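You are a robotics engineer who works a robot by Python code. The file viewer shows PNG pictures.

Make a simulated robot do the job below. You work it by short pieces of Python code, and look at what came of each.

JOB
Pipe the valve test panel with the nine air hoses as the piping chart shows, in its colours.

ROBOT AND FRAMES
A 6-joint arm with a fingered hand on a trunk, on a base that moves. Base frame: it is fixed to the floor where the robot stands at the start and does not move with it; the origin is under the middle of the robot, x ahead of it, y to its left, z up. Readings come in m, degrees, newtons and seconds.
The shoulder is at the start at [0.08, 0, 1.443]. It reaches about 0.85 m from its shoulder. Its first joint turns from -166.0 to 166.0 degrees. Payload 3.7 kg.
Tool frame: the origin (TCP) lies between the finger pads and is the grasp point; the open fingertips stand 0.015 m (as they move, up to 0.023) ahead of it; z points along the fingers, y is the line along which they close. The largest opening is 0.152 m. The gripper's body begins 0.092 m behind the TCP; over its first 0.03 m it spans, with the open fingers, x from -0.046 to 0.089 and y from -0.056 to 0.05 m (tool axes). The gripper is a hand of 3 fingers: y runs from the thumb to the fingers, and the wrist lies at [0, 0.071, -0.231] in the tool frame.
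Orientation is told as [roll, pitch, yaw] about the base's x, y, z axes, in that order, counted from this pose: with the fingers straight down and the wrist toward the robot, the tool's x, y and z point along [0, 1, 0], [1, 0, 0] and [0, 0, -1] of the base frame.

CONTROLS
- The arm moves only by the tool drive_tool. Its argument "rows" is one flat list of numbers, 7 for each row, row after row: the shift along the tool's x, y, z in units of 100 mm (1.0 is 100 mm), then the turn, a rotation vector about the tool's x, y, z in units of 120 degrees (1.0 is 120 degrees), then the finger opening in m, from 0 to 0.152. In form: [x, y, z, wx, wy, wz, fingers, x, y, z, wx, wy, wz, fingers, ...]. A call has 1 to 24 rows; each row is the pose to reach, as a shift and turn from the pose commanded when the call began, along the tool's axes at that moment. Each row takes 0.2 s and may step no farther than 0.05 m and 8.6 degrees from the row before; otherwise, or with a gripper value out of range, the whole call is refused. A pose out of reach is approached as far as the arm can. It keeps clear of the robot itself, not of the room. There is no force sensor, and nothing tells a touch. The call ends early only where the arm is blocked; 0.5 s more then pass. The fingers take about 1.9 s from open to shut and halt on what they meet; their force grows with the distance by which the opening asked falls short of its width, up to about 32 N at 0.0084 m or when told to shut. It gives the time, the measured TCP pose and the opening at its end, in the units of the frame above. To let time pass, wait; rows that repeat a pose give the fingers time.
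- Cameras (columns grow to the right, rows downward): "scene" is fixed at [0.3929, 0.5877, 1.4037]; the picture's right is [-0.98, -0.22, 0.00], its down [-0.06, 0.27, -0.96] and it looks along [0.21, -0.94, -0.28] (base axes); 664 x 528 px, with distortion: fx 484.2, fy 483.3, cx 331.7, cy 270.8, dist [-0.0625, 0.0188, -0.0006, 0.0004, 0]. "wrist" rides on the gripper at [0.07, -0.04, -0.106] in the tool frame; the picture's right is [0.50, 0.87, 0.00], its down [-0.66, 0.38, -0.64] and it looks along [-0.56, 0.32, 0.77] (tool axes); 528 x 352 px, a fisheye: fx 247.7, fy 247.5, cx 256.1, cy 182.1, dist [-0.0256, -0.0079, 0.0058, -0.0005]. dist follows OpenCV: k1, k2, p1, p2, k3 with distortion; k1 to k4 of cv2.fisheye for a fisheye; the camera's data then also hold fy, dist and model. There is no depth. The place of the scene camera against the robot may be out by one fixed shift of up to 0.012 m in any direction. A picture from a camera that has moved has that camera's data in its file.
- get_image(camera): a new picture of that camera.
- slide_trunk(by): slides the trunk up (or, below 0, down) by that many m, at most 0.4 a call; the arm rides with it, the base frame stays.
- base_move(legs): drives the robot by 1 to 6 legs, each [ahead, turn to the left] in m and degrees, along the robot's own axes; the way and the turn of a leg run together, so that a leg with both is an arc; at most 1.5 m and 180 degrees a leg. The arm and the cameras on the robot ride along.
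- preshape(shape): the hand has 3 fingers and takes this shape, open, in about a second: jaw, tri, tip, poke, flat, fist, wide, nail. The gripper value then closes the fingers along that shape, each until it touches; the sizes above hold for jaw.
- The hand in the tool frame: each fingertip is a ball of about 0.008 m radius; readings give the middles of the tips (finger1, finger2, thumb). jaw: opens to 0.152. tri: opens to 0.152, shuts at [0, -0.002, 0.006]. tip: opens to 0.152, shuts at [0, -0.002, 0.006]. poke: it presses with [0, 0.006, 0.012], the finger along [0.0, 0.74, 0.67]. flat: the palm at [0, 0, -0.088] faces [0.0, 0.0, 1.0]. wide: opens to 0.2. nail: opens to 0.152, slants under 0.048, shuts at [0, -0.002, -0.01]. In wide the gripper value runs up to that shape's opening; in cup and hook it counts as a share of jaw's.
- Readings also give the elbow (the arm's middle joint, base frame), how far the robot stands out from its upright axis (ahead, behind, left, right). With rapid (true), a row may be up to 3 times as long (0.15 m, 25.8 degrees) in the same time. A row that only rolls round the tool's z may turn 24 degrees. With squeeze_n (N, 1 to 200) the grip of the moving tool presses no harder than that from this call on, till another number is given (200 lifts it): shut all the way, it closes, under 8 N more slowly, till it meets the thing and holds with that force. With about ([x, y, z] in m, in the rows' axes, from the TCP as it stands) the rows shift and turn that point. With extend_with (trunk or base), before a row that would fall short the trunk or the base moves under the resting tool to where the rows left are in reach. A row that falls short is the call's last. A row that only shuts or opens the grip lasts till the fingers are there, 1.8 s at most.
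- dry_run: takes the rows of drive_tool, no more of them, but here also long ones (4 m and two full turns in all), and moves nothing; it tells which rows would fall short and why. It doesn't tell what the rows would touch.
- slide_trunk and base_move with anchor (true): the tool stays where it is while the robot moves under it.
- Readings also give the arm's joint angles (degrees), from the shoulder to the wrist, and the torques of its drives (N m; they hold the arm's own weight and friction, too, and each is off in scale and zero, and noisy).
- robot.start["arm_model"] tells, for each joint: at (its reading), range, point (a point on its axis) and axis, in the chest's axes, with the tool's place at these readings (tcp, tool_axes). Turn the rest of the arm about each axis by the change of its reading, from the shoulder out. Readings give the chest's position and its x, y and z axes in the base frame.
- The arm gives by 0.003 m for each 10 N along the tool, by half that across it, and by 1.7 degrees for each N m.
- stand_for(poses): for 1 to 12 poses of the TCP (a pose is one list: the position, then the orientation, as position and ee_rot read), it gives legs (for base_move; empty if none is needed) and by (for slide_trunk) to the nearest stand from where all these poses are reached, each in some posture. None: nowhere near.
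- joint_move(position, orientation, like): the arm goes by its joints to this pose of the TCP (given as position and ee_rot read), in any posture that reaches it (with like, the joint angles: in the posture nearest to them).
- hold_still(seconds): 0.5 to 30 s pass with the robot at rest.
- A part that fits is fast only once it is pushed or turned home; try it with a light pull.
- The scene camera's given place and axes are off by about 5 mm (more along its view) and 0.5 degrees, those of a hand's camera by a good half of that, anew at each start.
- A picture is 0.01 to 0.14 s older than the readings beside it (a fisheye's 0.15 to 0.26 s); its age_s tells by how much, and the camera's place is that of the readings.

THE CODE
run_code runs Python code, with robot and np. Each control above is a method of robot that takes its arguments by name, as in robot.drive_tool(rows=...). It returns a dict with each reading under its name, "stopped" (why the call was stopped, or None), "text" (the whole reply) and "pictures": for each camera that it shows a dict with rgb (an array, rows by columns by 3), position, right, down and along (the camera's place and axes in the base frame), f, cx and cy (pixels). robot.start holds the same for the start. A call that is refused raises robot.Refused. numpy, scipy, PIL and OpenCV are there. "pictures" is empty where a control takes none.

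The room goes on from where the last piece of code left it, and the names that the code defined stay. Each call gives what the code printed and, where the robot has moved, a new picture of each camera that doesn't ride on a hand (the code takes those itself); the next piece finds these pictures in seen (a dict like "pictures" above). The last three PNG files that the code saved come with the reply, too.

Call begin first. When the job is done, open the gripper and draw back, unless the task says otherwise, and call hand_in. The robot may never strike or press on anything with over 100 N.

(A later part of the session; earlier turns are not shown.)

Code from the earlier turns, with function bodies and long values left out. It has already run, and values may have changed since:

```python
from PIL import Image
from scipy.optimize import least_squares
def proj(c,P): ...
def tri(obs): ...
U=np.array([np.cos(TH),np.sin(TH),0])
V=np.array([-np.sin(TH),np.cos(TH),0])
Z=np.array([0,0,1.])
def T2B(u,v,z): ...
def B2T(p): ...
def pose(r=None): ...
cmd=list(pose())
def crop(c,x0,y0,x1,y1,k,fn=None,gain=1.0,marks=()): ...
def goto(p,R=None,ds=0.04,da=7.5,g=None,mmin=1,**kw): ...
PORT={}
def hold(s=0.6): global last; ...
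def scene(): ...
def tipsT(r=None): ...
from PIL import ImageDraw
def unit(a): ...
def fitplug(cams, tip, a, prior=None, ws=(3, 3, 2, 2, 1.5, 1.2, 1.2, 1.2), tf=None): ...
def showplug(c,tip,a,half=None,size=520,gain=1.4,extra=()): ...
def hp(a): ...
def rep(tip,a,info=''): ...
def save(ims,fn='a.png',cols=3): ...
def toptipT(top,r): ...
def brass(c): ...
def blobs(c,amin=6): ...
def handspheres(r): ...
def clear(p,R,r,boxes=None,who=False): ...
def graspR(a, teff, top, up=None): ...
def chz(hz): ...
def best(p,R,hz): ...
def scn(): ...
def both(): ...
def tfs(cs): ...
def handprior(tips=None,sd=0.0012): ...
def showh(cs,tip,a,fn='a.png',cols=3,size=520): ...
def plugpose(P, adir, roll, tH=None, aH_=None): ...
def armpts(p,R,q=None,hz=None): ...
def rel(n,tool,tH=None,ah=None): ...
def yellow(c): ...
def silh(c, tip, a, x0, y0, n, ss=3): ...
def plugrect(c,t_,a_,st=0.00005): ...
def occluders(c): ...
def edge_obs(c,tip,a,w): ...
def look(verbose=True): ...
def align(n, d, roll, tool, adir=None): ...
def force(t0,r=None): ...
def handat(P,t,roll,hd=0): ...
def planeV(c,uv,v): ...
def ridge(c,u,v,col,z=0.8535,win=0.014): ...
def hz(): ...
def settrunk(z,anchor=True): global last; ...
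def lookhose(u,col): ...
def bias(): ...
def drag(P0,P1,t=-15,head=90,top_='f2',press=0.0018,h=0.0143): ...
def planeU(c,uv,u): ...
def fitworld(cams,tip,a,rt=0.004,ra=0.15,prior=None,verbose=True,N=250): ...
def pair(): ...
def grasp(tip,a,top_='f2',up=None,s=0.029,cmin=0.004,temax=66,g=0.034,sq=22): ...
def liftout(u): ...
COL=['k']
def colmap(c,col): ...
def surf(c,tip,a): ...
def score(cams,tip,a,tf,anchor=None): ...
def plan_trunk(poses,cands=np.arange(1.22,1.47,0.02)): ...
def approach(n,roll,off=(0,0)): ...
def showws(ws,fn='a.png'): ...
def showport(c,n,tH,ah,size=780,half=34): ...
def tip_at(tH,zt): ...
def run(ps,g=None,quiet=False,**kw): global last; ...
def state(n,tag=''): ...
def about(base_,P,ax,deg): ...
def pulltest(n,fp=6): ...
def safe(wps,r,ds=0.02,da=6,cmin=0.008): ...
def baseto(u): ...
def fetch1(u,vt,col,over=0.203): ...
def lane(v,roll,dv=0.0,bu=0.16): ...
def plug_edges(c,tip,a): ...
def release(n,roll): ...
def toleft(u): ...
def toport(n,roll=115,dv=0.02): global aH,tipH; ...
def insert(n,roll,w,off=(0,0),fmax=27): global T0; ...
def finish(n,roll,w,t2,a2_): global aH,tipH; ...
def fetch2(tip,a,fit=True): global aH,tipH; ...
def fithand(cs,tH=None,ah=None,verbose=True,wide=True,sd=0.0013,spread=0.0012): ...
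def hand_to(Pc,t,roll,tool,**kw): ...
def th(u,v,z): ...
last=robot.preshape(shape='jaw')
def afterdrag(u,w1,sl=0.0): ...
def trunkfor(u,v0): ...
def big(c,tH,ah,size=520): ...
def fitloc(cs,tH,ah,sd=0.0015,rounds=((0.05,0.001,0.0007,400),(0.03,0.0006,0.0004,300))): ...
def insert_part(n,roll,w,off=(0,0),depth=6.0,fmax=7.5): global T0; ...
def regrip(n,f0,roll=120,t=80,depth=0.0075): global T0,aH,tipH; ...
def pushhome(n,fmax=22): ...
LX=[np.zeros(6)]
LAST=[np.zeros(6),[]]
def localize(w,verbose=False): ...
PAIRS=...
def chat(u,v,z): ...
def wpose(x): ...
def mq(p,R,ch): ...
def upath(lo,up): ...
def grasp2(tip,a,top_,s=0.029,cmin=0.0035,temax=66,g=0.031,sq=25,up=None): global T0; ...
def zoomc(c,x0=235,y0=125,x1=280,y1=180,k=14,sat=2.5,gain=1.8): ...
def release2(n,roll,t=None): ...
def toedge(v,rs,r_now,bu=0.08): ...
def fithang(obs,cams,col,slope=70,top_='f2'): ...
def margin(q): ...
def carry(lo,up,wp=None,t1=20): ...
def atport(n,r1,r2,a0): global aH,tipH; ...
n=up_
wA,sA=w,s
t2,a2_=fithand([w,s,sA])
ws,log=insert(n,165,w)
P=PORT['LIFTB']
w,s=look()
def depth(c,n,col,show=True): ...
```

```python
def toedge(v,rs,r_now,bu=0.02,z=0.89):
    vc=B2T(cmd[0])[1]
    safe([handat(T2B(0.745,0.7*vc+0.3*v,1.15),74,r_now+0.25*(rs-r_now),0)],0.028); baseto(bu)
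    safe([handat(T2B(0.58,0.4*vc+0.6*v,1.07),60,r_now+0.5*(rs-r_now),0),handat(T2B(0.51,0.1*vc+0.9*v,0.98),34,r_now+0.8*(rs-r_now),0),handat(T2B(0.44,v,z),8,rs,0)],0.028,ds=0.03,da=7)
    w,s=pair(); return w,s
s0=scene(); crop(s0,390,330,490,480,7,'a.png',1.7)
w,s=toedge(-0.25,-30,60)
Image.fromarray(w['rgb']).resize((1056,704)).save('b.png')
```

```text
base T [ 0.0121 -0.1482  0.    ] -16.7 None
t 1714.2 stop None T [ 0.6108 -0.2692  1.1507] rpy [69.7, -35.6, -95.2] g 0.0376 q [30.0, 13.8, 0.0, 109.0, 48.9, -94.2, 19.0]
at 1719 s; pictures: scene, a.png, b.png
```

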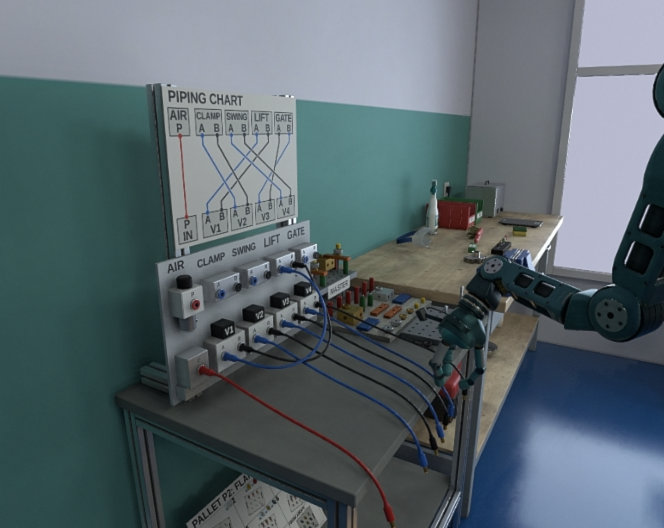

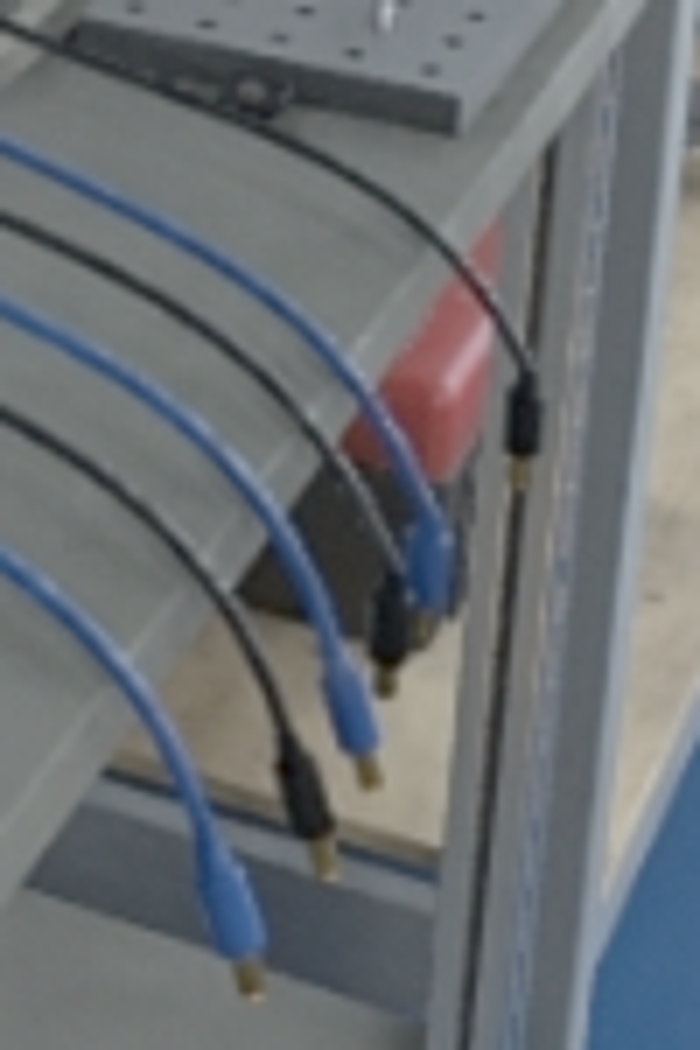

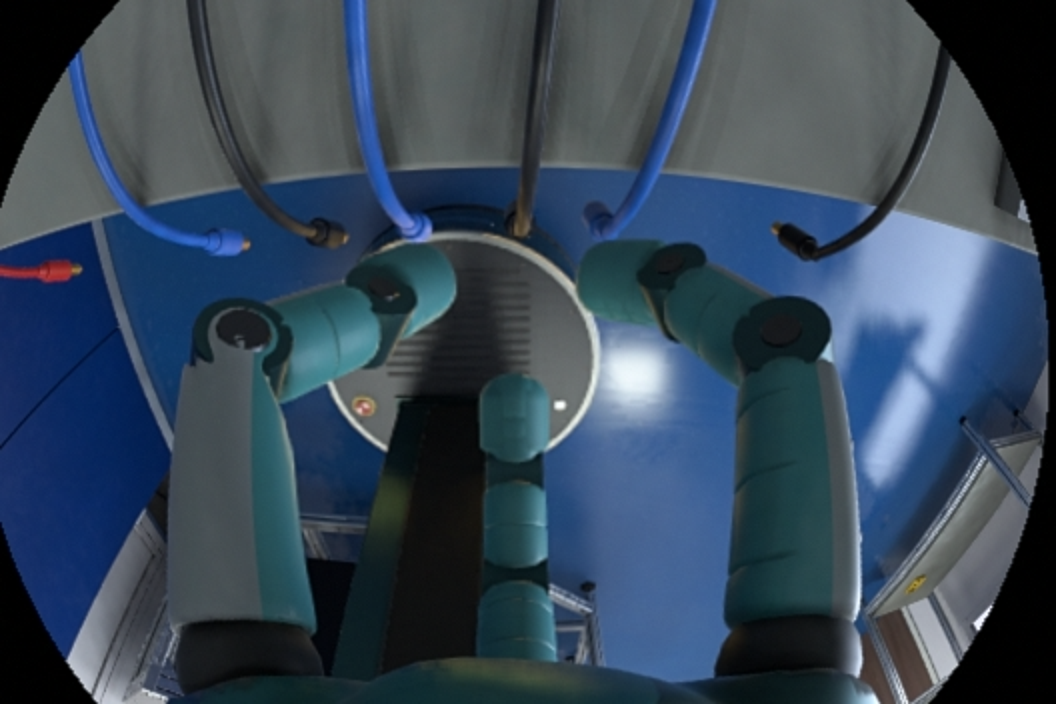

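```python
tip,a=fithang([(s,(390+390/7-0.5,330+630/7-0.5)),(w,(259,111))],[w,s],'k',88)
print(B2T(tri([(s,(390+430/7-0.5,330+575/7-0.5)),(w,(299,108))])[0]),B2T(tri([(s,(390+350/7-0.5,330+715/7-0.5)),(w,(208,113))])[0]))
```

```text
sleeve [ 0.4438 -0.2536  0.7888] [0.24, 0.57]
   fit 113.1 [ 0.4432 -0.2531  0.7658] (177.5, -82.6) {'n': [59, 83], 'rms': 0.4071848688703335}
   fit 110.6 [ 0.4432 -0.2531  0.7658] (176.9, -82.7) {'n': [64, 83], 'rms': 0.40409057213375144}
   fit 102.4 [ 0.4432 -0.2531  0.7657] (174.0, -82.5) {'n': [60, 84], 'rms': 0.4772199225919035}
52 (np.float64(0.0088035976497972), 0, 50) [40, 1, 62, 67, -69, 41]
58 (np.float64(0.007078803568051418), 0, 50) [37, 2, 65, 61, -69, 50]
64 (np.float64(0.004620593250127588), 0, 51) [34, 4, 65, 55, -70, 59]
70 (np.float64(0.0011109241971364418), 0, 55) [32, 7, 64, 50, -71, 67]
[ 0.4446 -0.2919  0.7866] [ 0.4417 -0.206   0.7866]
at 1719 s; pictures: a.png
```

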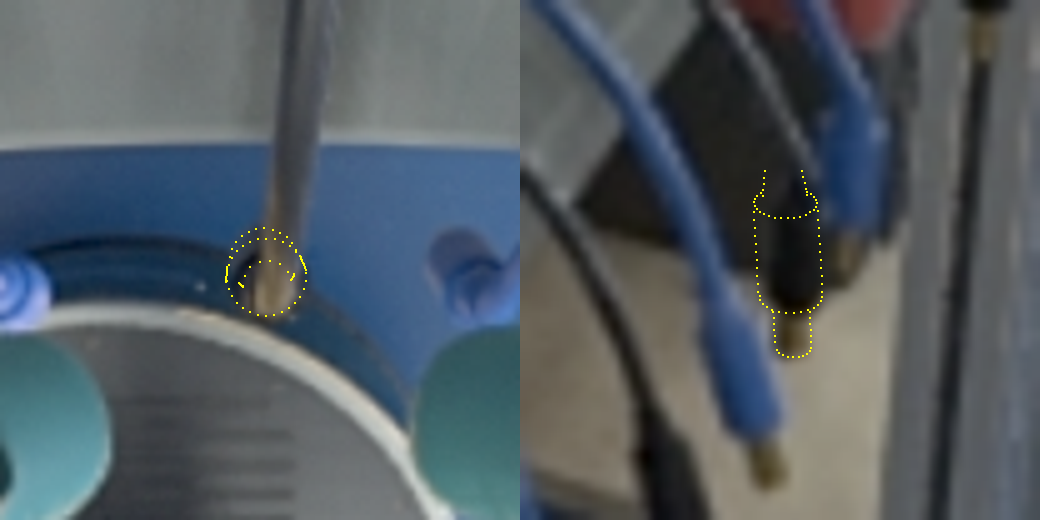

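```python
tip=T2B(0.4436,-0.2534,0.7650); a=unit(-Z+0.02*V)
lo,up_,col=PAIRS[2]; print(lo,up_)
ws=grasp2(tip,a,'f2',temax=72,s=0.028,g=0.029)
goto(cmd[0]+0.05*Z,ds=0.008,quiet=True); w,s=pair(); print(last['grip_width'],tipsT().round(1).tolist())
Image.fromarray(w['rgb']).resize((1056,704)).save('b.png')
```

```text
V3B GATEA
teff 72 clear 0.0082 [35, 5, 65, 55, -71, 59]
at [ 0.   0.3 -0.3] F [ 0.4 -0.1 -0. ]
g 0.0072 [[11.5, 7.6, 5.7], [-8.6, 5.0, 5.8], [-0.6, -9.6, 4.8]]
0.0072 [[11.5, 7.6, 5.7], [-8.6, 5.0, 5.8], [-0.6, -9.6, 4.8]]
at 1733 s; pictures: scene, a.png, b.png
```

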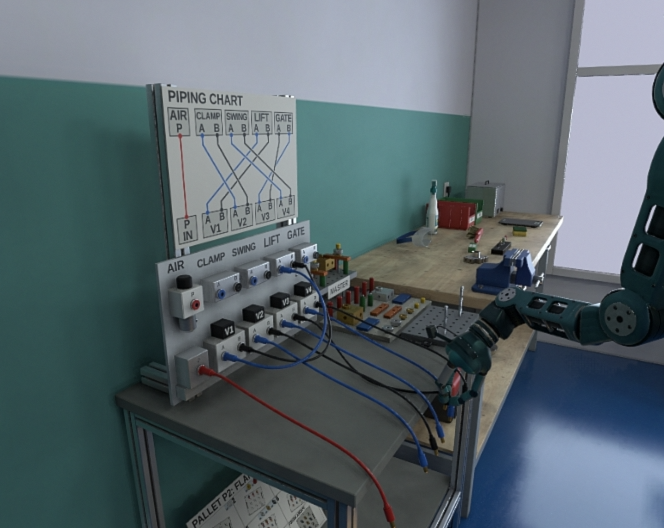

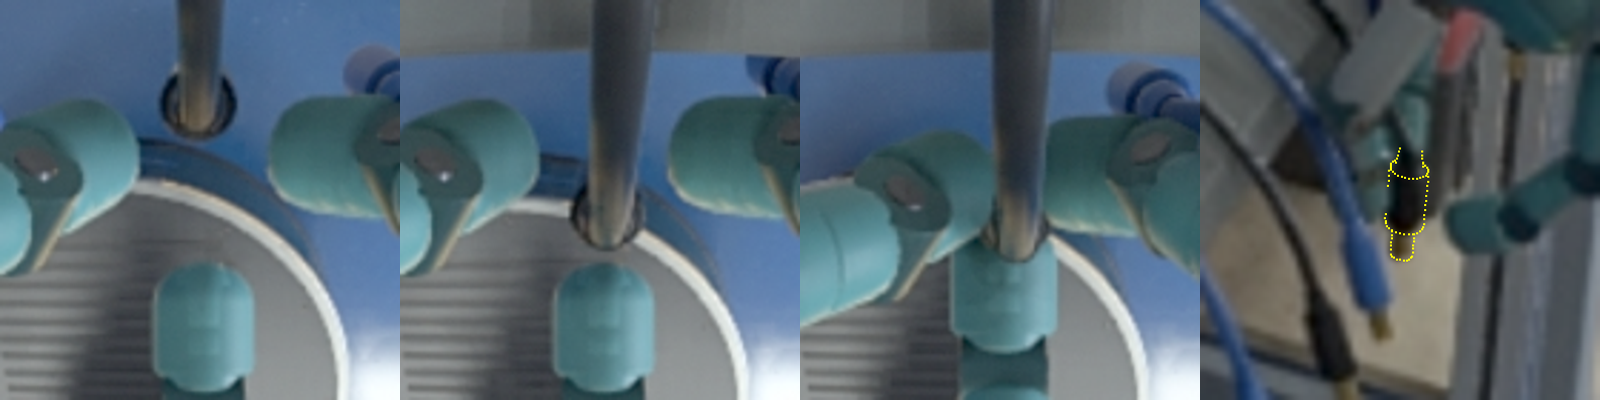

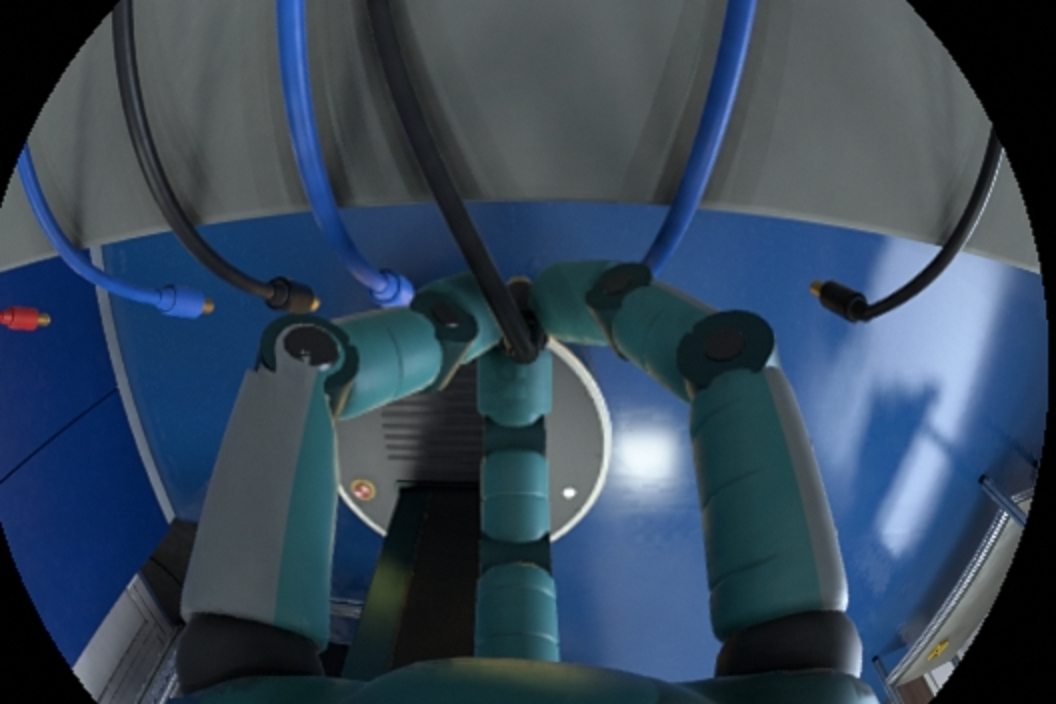

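```python
n=up_; carry(lo,up_); w,s=atport(n,135,165,[-0.12,0.07,1])
```

```text
0.0072 [[11.5, 7.6, 5.7], [-8.6, 5.0, 5.8], [-0.6, -9.6, 4.8]]
base T [ 0.1418 -0.1497  0.    ] -16.9 None
t 1746.9 stop None T [ 0.6839 -0.3379  1.1069] rpy [-17.9, -74.2, 1.4] g 0.0072 q [35.7, 6.4, 0.0, 114.0, 16.6, -88.9, -33.7]
drift [-0.2799  0.1304  0.3471]
   loc ['GATEA', 'SWINGB', 'SWINGA'] [-0.38 -0.55 -0.88] [ 0.04 -0.    0.02] res 0.1
   fit 71.2 [-3.  14.4 30.6] [-0.205  0.51   0.836] {'n': [18, 59], 'rms': 0.4543727059402634}
   fit 71.0 [-2.9  5.9 34.8] [-0.223  0.21   0.952] {'n': [23, 55], 'rms': 0.4599683780536716}
(array([-25.12,   8.04,   4.68]), (18.0, 10.4))
0.0072 [[11.5, 7.6, 5.7], [-8.6, 5.0, 5.8], [-0.1, -9.4, 5.5]]
at 1751 s; pictures: scene, b.png, a.png
```

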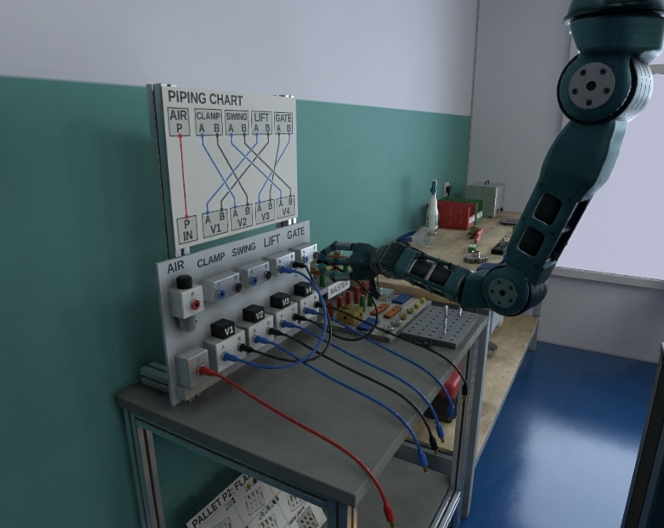

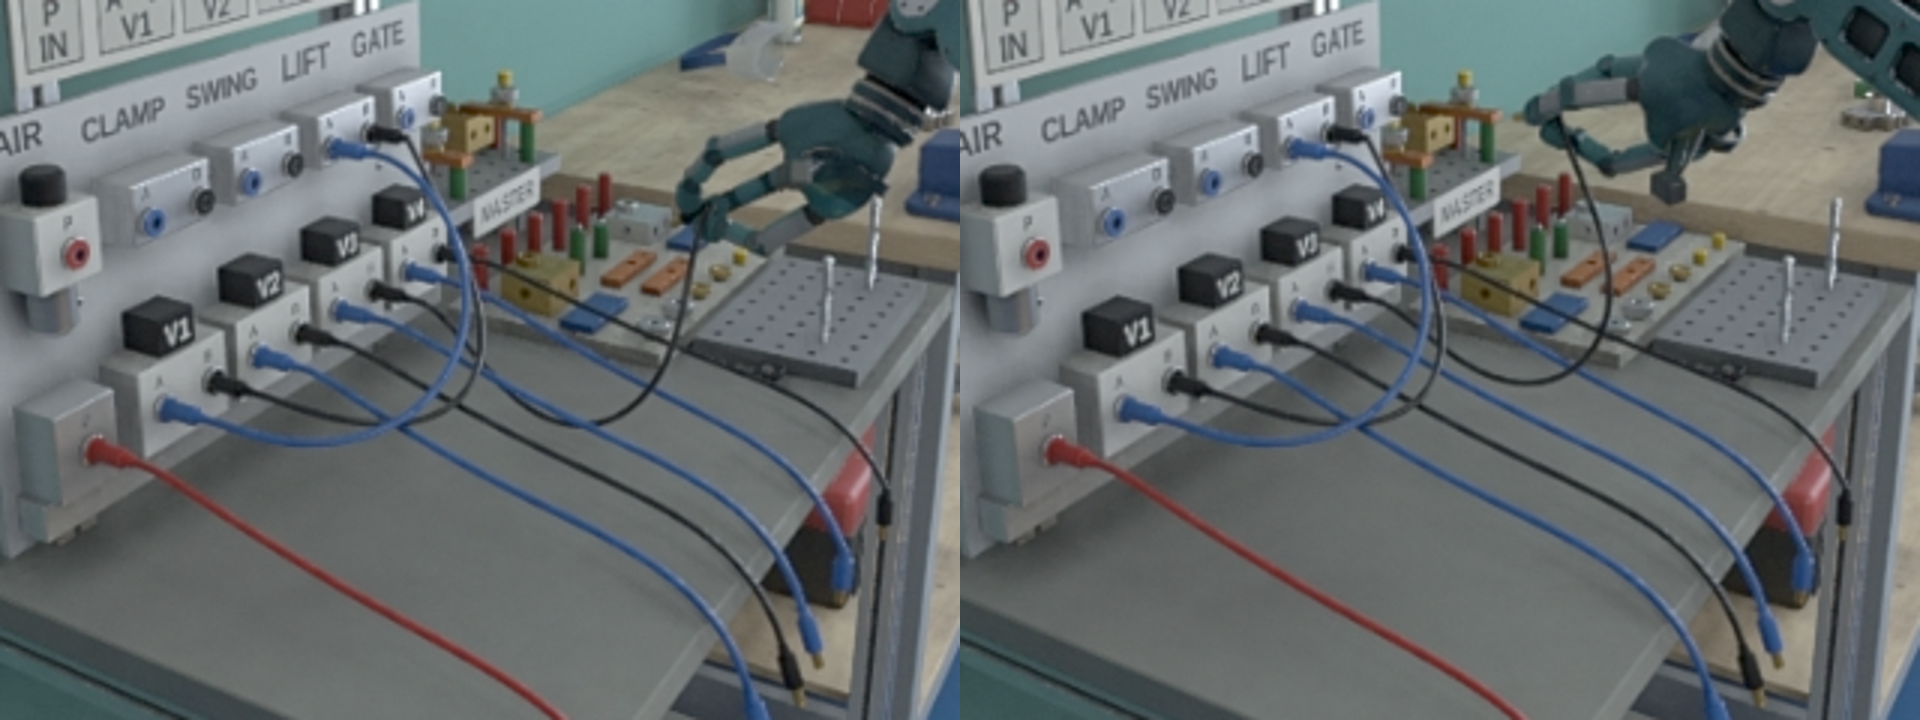

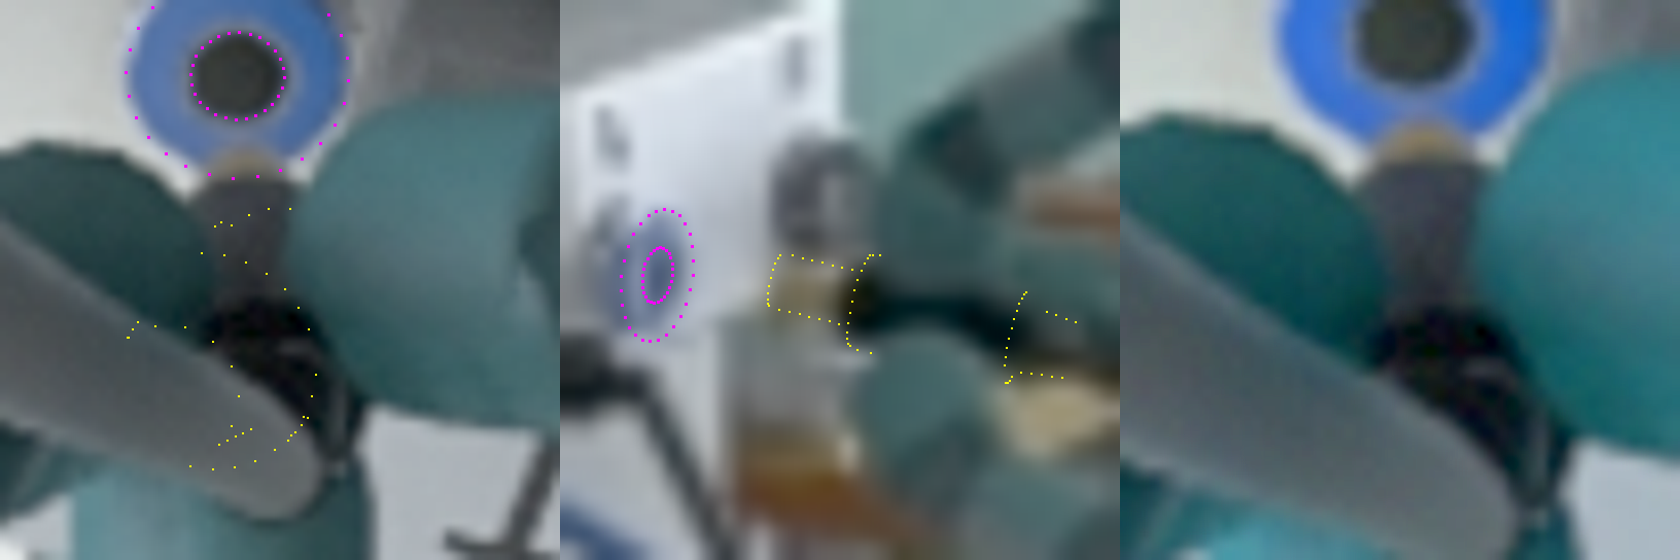

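```python
def show3(w,s,tH,ah,fn='a.png'):
    save([showport(c,n,tH,ah,560) for c in(w,s)]+[np.array(Image.fromarray(zoomc(w,230,125,285,180,10,2.0)).resize((560,560)))],fn)
tipH=np.array([-0.002,0.0025,0.034]); aH=unit([-0.15,0.07,1])
show3(w,s,tipH,aH,'b.png')
t2,a2_=fitloc([w,s],tipH,aH,sd=0.001); print(rel(n,w['tool'],t2,a2_)); show3(w,s,t2,a2_)
```

```text
start 47.3
   fit 70.5 [-2.3  4.5 35.2] [-0.21   0.137  0.968]
   fit 70.2 [-2.5  4.5 34.9] [-0.213  0.134  0.968]
   fit 69.5 [-2.   3.6 35. ] [-0.198  0.082  0.977]
   fit 68.9 [-2.7  4.2 35.5] [-0.206  0.117  0.972]
(array([-22.89,   1.09,   2.01]), (1.4, 5.6))
at 1751 s; pictures: b.png, a.png
```

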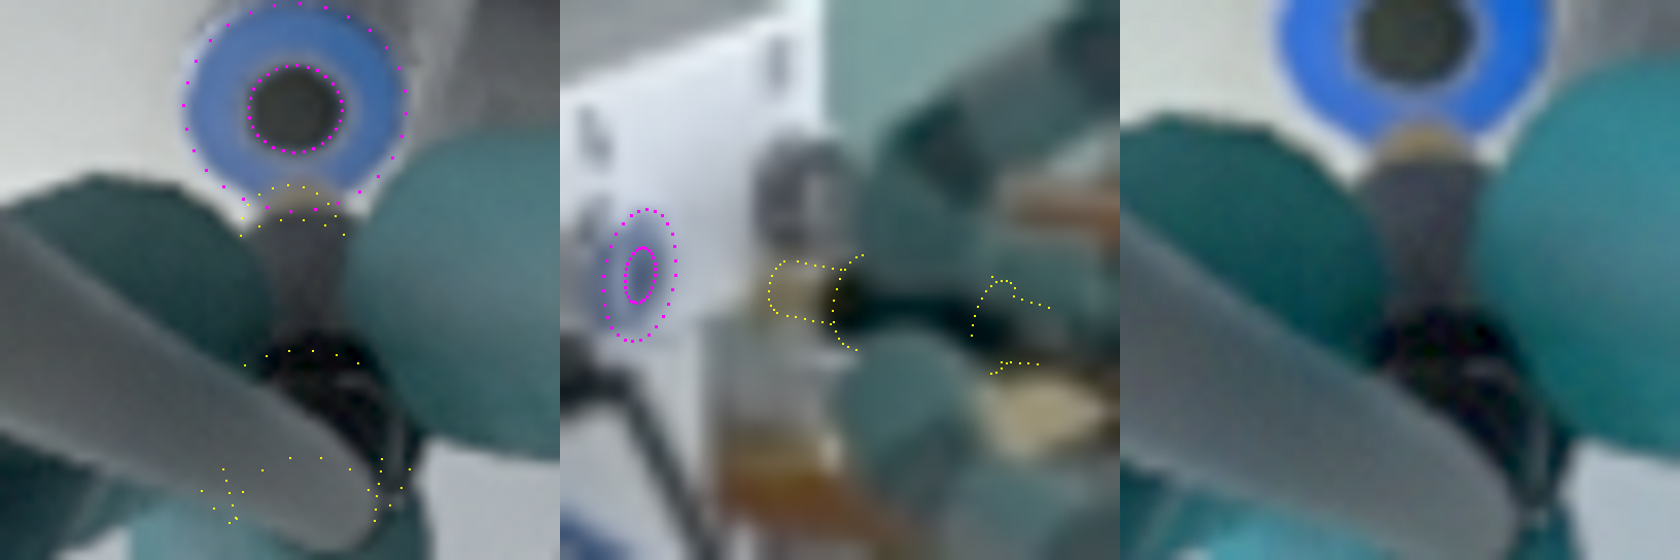

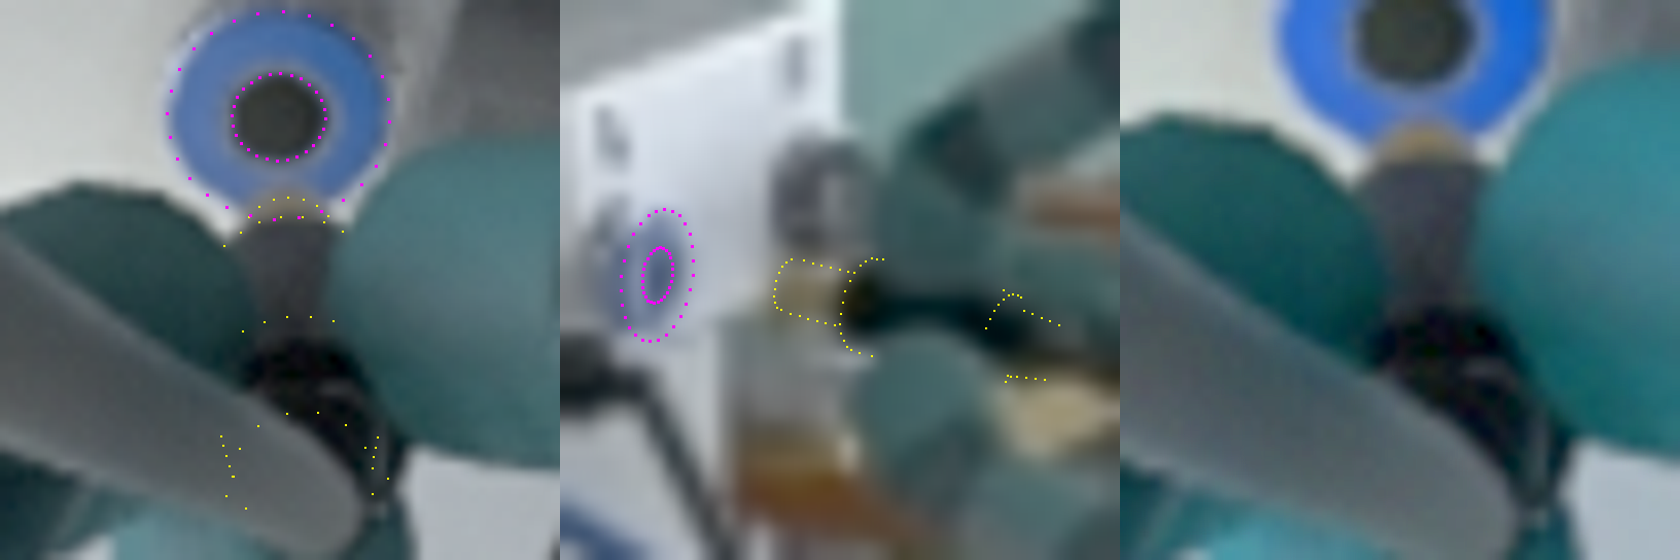

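```python
def arcfit(w,pts,zt=0.0345,sz=0.0008,tH=None,ah=None):
    # pts: top points (in the 560 px zoom) of the nipple's tip, the sleeve's front and the sleeve's rear; None = not seen
    p,R=w['tool']; tH=tipH if tH is None else tH; ah=aH if ah is None else ah; ph=np.linspace(0,2*np.pi,720)
    def tops(x):
        t=x[:3]; a=unit([x[3],x[4],1]); e1=unit(np.cross(a,[0,1,0])); e2=np.cross(a,e1); out=[]
        for d,r in((0.0004,0.0039),(0.013,0.007),(0.037,0.007)):
            uv=proj(w,p+(t-d*a+r*(np.cos(ph)[:,None]*e1+np.sin(ph)[:,None]*e2))@R.T); out.append((0.5*(uv[:,0].min()+uv[:,0].max()),uv[:,1].min()))
        return np.array(out)
    def res(x):
        T=tops(x); r=[(x[2]-zt)/sz,(x[3]-ah[0]/ah[2])/0.1,(x[4]-ah[1]/ah[2])/0.1]
        for k,q in enumerate(pts):
            if q is not None: r+=list((T[k]-(np.array(q)/560*55+[229.5,124.5]))/[0.5,0.35])
        return np.array(r)
    o=least_squares(res,np.r_[tH,ah[:2]/ah[2]],x_scale=[1e-3]*3+[0.03]*2,diff_step=None,jac='3-point'); a=unit([o.x[3],o.x[4],1])
    print('arcfit',(o.x[:3]*1000).round(1),a.round(3),o.fun.round(1),'axis at grip',((o.x[:3]-a*(o.x[2]-0.005)/a[2])*1000).round(1)[:2],'tips',(w['tips'].mean(0)*1000).round(1)[:2])
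    return o.x[:3],a
t2,a2_=arcfit(w,[(305,118),(305,156),(322,305)],0.0345); show3(w,s,t2,a2_); print(rel(n,w['tool'],t2,a2_))
```

```text
arcfit [-1.8  3.7 34.7] [-0.17   0.086  0.982] [ 0.3 -0.2  0.2 -0.4  2.1  0.6 -3.  -0.2  1. ] axis at grip [3.3 1.1] tips [0.9 1.1]
(array([-23.32,   0.72,   1.51]), (0.1, 3.0))
at 1751 s; pictures: a.png
```

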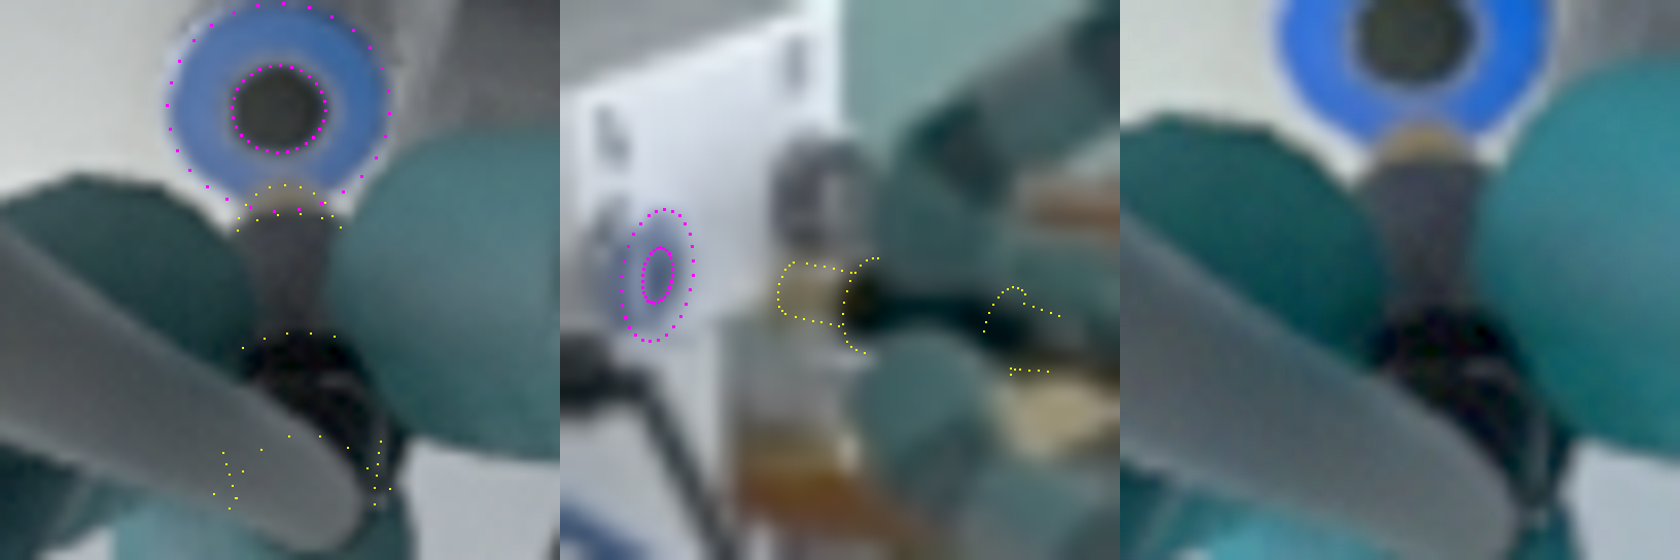

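```python
tipH,aH=t2+0.0003*np.array([-0.56,0.32,0.77]),a2_
print(clear(*plugpose(PORT[n]+0.013*U,U,160),0.013,who=True),best(*plugpose(PORT[n]+0.03*U,U,160),hz()))
def pulltest(n,fp=5.5):
    hold(0.5); e=(cmd[0]-pose()[0])@U
    goto(cmd[0]-(e-0.0005)*U,ds=0.004,quiet=True); w,r0,f=state(n,'rest')
    for k in range(6):
        goto(cmd[0]-0.002*U,quiet=True); w,r,f=state(n,'pull')
        if f[0]<-fp or r[0]<r0[0]-4: break
    ok=f[0]<-fp and r[0]>r0[0]-3.2
    goto(cmd[0]+0.0008*(abs(f[0])+12)*U,ds=0.003,quiet=True); w,r,f=state(n,'repush')
    goto(cmd[0]-0.0007*f[0]*U,ds=0.004,quiet=True); print('HOLDS' if ok else 'LOOSE'); return ok
ws,log=insert(n,160,w); showws(ws); print(tipsT().round(1).tolist())
if log[-1][0]>11 and log[-1][1]>18 and pulltest(n): w,s=release2(n,160)
```

```text
(np.float64(0.010728992128299817), 3, 21) [16, 22, 74, -44, -37, -34]
at -4 (array([-4.24, -0.6 , -0.45]), (-0.0, 0.2))
[(-0.6, 2), (1.4, 4), (2.2, 6), (4.9, 4), (5.4, 6), (5.8, 10), (7.1, 10), (7.4, 13), (8.4, 16), (11.9, 12), (12.1, 17), (12.2, 19), (12.6, 24)] last [12.58 -0.83 -0.01] [24.3 -1.4 -1.5] 0.0074
[[11.5, 7.6, 5.7], [-8.3, 4.7, 5.4], [-0.1, -9.4, 5.5]]
   rest [11.85 -0.48 -0.08] (-0.1, 0.2) F [2.7 1.7 0.1] 0.0073
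   pull [11.7  -0.47  0.07] (-0.1, 0.2) F [ 2.6  1.  -1.1] 0.0073
   pull [11.45 -0.23  0.22] (-0.1, 0.3) F [-0.1  0.9 -1.4] 0.0071
   pull [10.69 -0.62  0.16] (-0.1, 0.3) F [-3.7  1.1 -1.2] 0.007
   pull [10.26 -0.47  0.15] (-0.1, 0.3) F [-8.1  2.  -0.2] 0.007
   repush [12.27 -0.25 -0.11] (-0.2, 0.1) F [17.2 -0.3 -1.9] 0.0072
HOLDS
at 1782 s; pictures: scene, a.png, c.png, b.png
```

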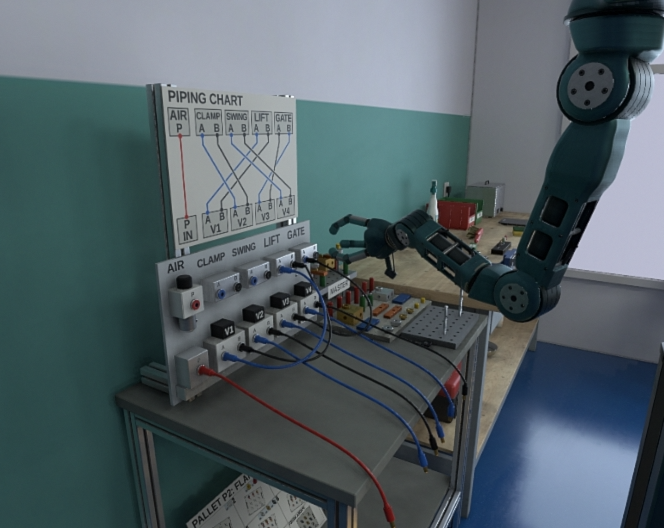

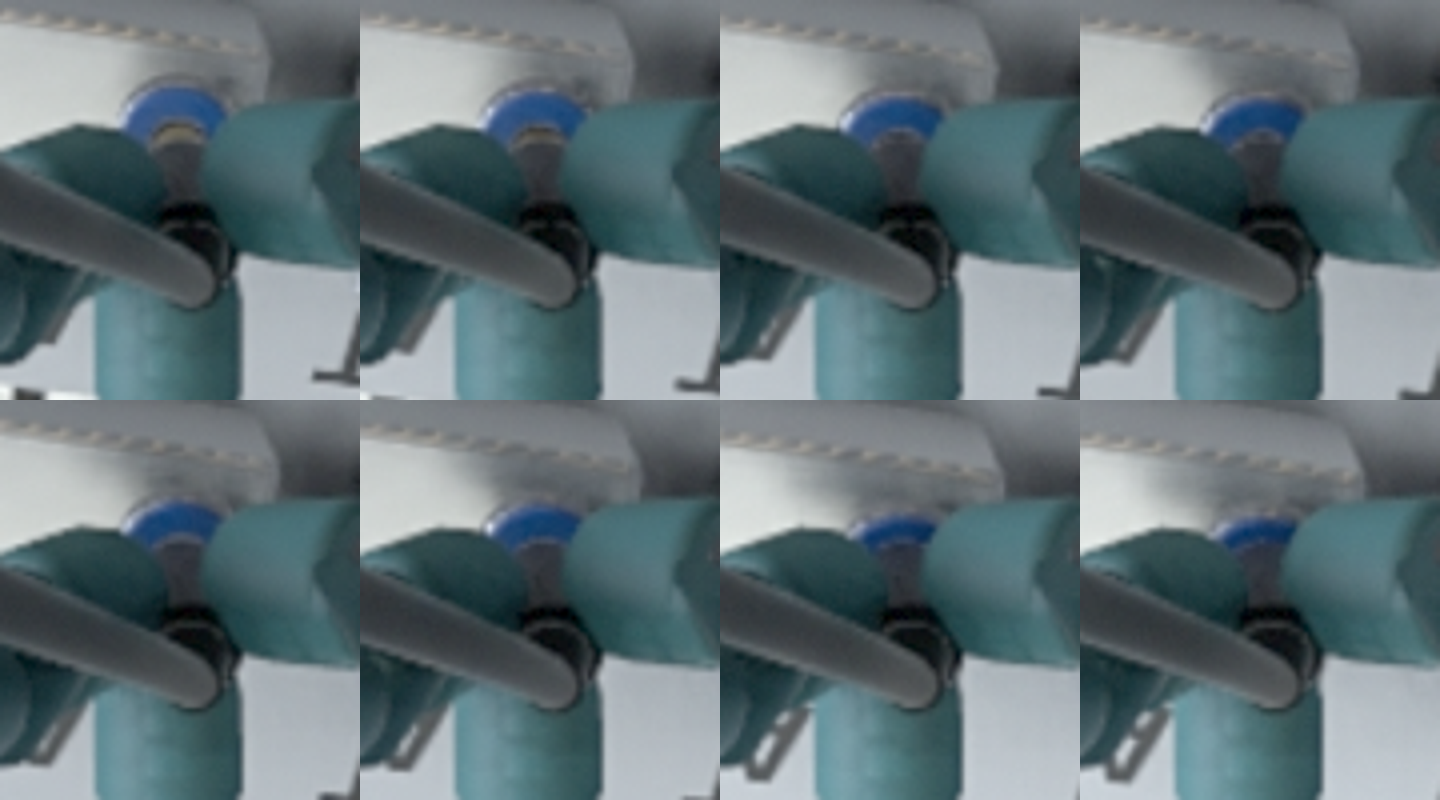

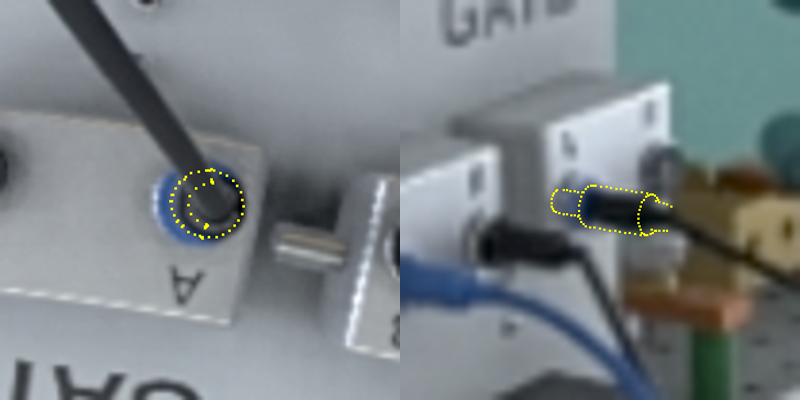

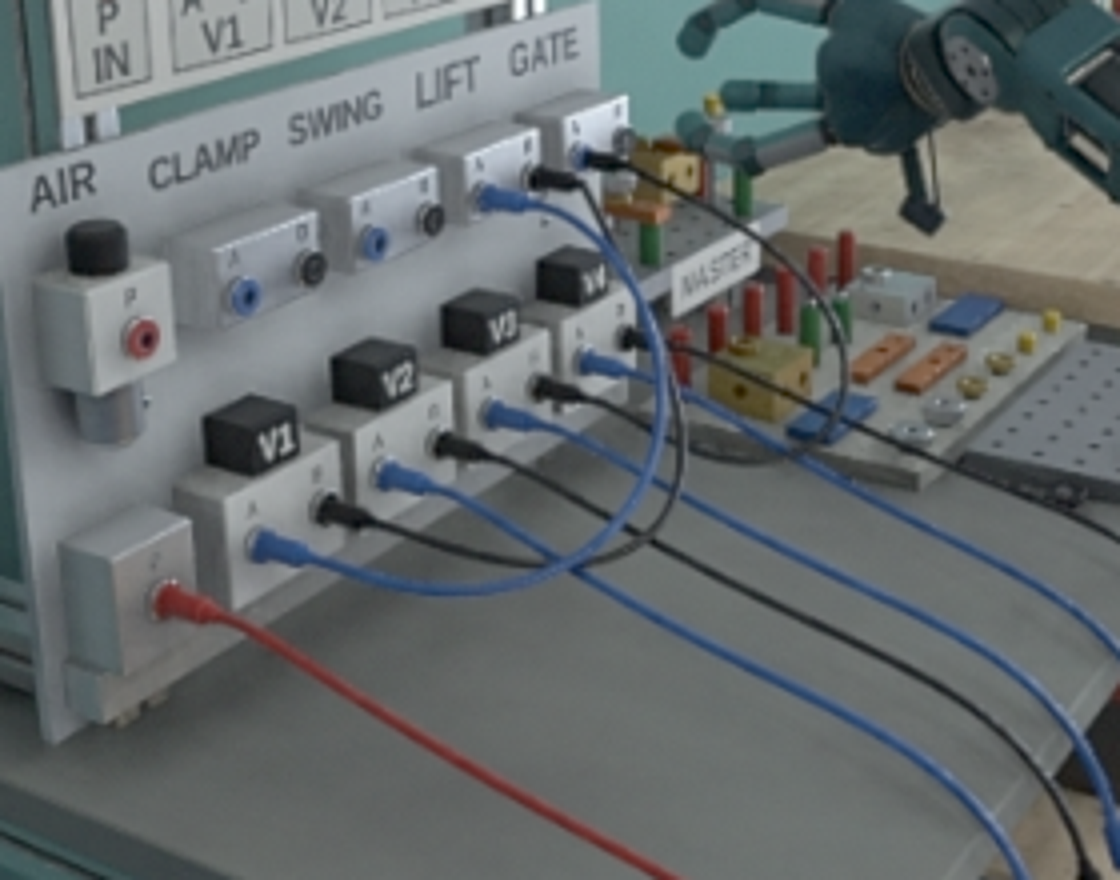

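```python
P=PORT['GATEA']
safe([handat(P-0.085*U+0.08*Z,68,120),handat(P-0.09*U+0.075*Z+0.0*V,60,75)],0.027); w,s=look()
print(depth(w,'GATEA','k'))
save([showplug(w,PORT[k]+0.013*U,U,size=500,half=35,gain=1.6) for k in('GATEA',)])
def epi(w,s,pts,k=2):
    im=crop(w,0,0,528,352,k,None,1.4); d=ImageDraw.Draw(im)
    for j,q in enumerate(pts):
        for v in np.arange(-0.46,0.1,0.02):
            Q=planeV(s,q,v); x,y=(proj(w,Q)[0]+0.5)*k; d.ellipse([x-1.5,y-1.5,x+1.5,y+1.5],fill=['yellow','red','cyan','magenta','lime'][j%5])
            if j==0 or j==len(pts)-1: d.text((x+2,y),'%d'%round(v*100),fill='yellow')
    return im
epi(w,s,[(340,273),(358,286),(370,305),(367,328),(350,335)]).save('b.png')
```

```text
clear 0.09042696615839364 margin -0.35827825525628043 [[  19.   10.  107.  -24.  -57.  -54.]
 [  20.   15.  110.  -15.  -77.  -50.]
 [  23.   22.  109.   -6.  -95.  -43.]
 [  24.   26.  106.    2. -105.  -31.]
 [  27.   29.  103.   12. -112.  -17.]]
Traceback (most recent call last):
  File "code169", line 2, in <module>
    safe([handat(P-0.085*U+0.08*Z,68,120),handat(P-0.09*U+0.075*Z+0.0*V,60,75)],0.027); w,s=look()
    ~~~~^^^^^^^^^^^^^^^^^^^^^^^^^^^^^^^^^^^^^^^^^^^^^^^^^^^^^^^^^^^^^^^^^^^^^^^^^^^^^^
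  File "code78", line 6, in safe
    if c<cmin or m<1: print('clear',c,'margin',m,None if qs is None else qs[::3][:,JI].round(0)); raise RuntimeError('unsafe')
                                                                                                  ^^^^^^^^^^^^^^^^^^^^^^^^^^^^
RuntimeError: unsafe
at 1782 s; pictures: none, as the robot has not moved
```

```python
safe([handat(P-0.08*U+0.07*Z,74,120),handat(P-0.08*U+0.065*Z,68,75)],0.027); w,s=look()
print(depth(w,'GATEA','k'))
save([showplug(w,PORT[k]+0.013*U,U,size=500,half=35,gain=1.6) for k in('GATEA',)])
def epi(w,s,pts,k=2):
    im=crop(w,0,0,528,352,k,None,1.4); d=ImageDraw.Draw(im)
    for j,q in enumerate(pts):
        for v in np.arange(-0.46,0.1,0.02):
            Q=planeV(s,q,v); x,y=(proj(w,Q)[0]+0.5)*k; d.ellipse([x-1.5,y-1.5,x+1.5,y+1.5],fill=['yellow','red','cyan','magenta','lime'][j%5])
            if j==0 or j==len(pts)-1: d.text((x+2,y),'%d'%round(v*100),fill='yellow')
    return im
epi(w,s,[(340,273),(358,286),(370,305),(367,328),(350,335)]).save('b.png')
```

```text
loc [] [0. 0. 0.] [0. 0. 0.] res 0
(np.float64(15.5), np.float64(42.8))
at 1786 s; pictures: scene, a.png, b.png
```

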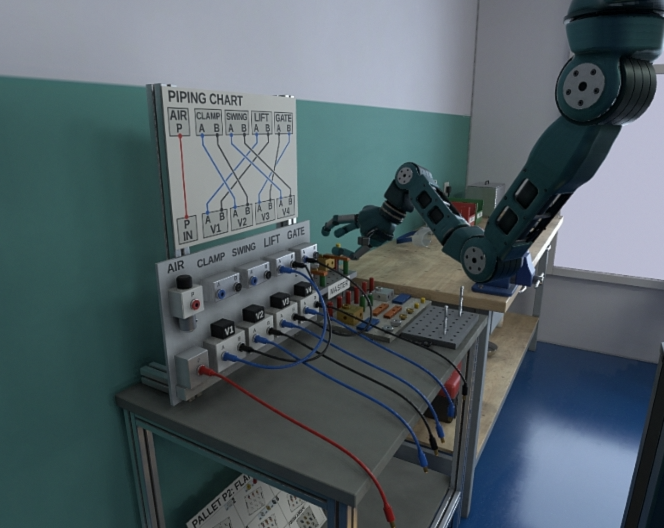

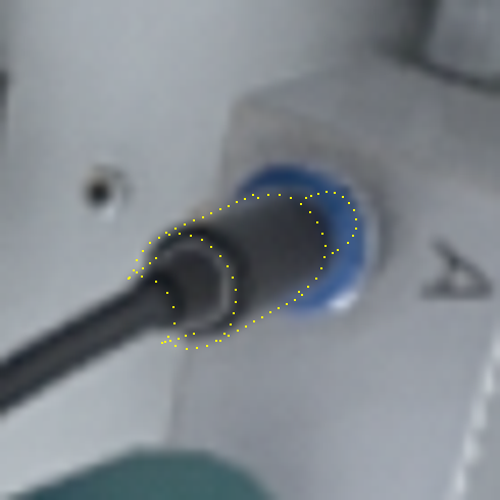

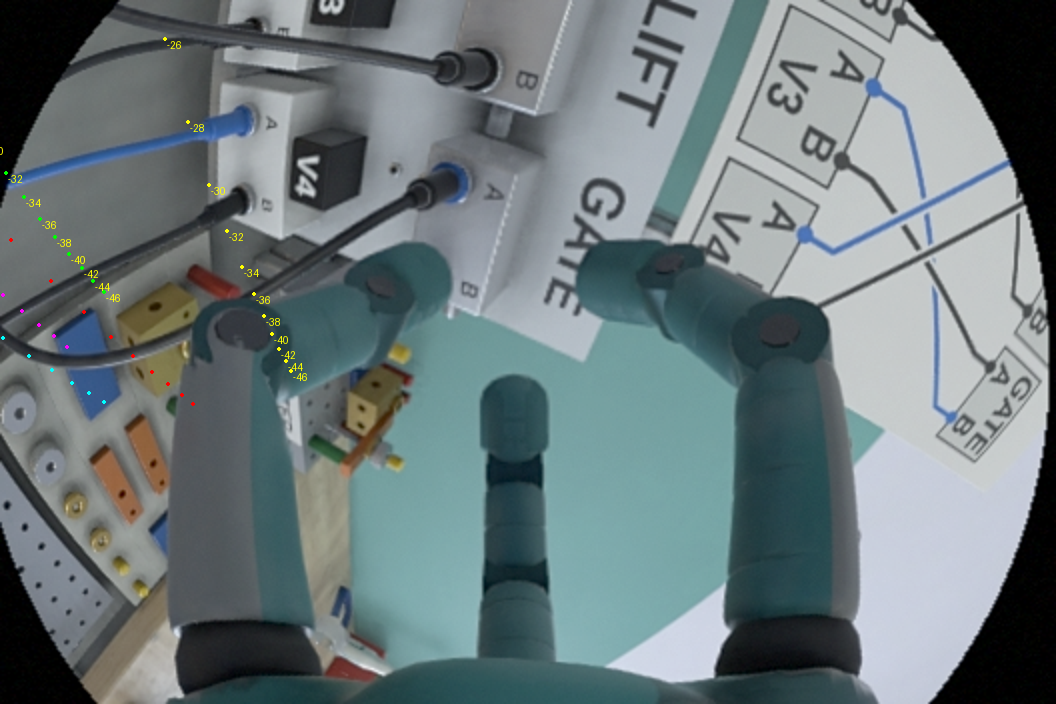

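```python
for q,v in zip([(340,273),(358,286),(370,305),(367,328),(350,335)],[-0.362,-0.38,-0.385,-0.35,-0.32]): print(B2T(planeV(s,q,v)).round(3))
w,s=toedge(-0.205,-30,75)
Image.fromarray(w['rgb']).resize((1056,704)).save('b.png')
tip,a=fithang([(s,(390+350/7-0.5,330+715/7-0.5)),(w,tuple(proj(w,T2B(0.4417,-0.206,0.7866))[0]))],[w,s],'b',68)
```

```text
[ 0.774 -0.362  1.052]
[ 0.731 -0.38   1.018]
[ 0.698 -0.385  0.971]
[ 0.688 -0.35   0.922]
[ 0.721 -0.32   0.907]
base T [ 0.0169 -0.1498  0.    ] -16.8 None
t 1789.4 stop None T [ 0.6183 -0.2924  1.1525] rpy [66.6, -46.2, -89.7] g 0.0373 q [31.7, 16.0, 0.0, 107.9, 43.0, -97.6, 9.2]
sleeve [ 0.4417 -0.206   0.7866] [0.0, 0.01]
   fit 144.6 [ 0.4338 -0.2049  0.7645] (158.8, -68.0) {'n': [62, 91], 'rms': 0.4616654578821134}
   fit 141.9 [ 0.4334 -0.2048  0.7645] (159.0, -66.2) {'n': [60, 90], 'rms': 0.462670723337884}
   fit 140.6 [ 0.4333 -0.2048  0.7646] (159.0, -65.8) {'n': [60, 90], 'rms': 0.4800693282317655}
52 (np.float64(0.007112753658004798), 0, 51) [33, 4, 63, 61, -71, 61]
58 (np.float64(0.0032992418962665797), 0, 13) [30, 7, 62, 57, -73, 69]
64 (np.float64(-0.0011752787336662858), 0, 13) [29, 10, 59, 53, -74, 75]
70 (np.float64(-0.005384427213805765), 0, 55) [27, 14, 54, 49, -76, 80]
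at 1794 s; pictures: scene, b.png, a.png
```

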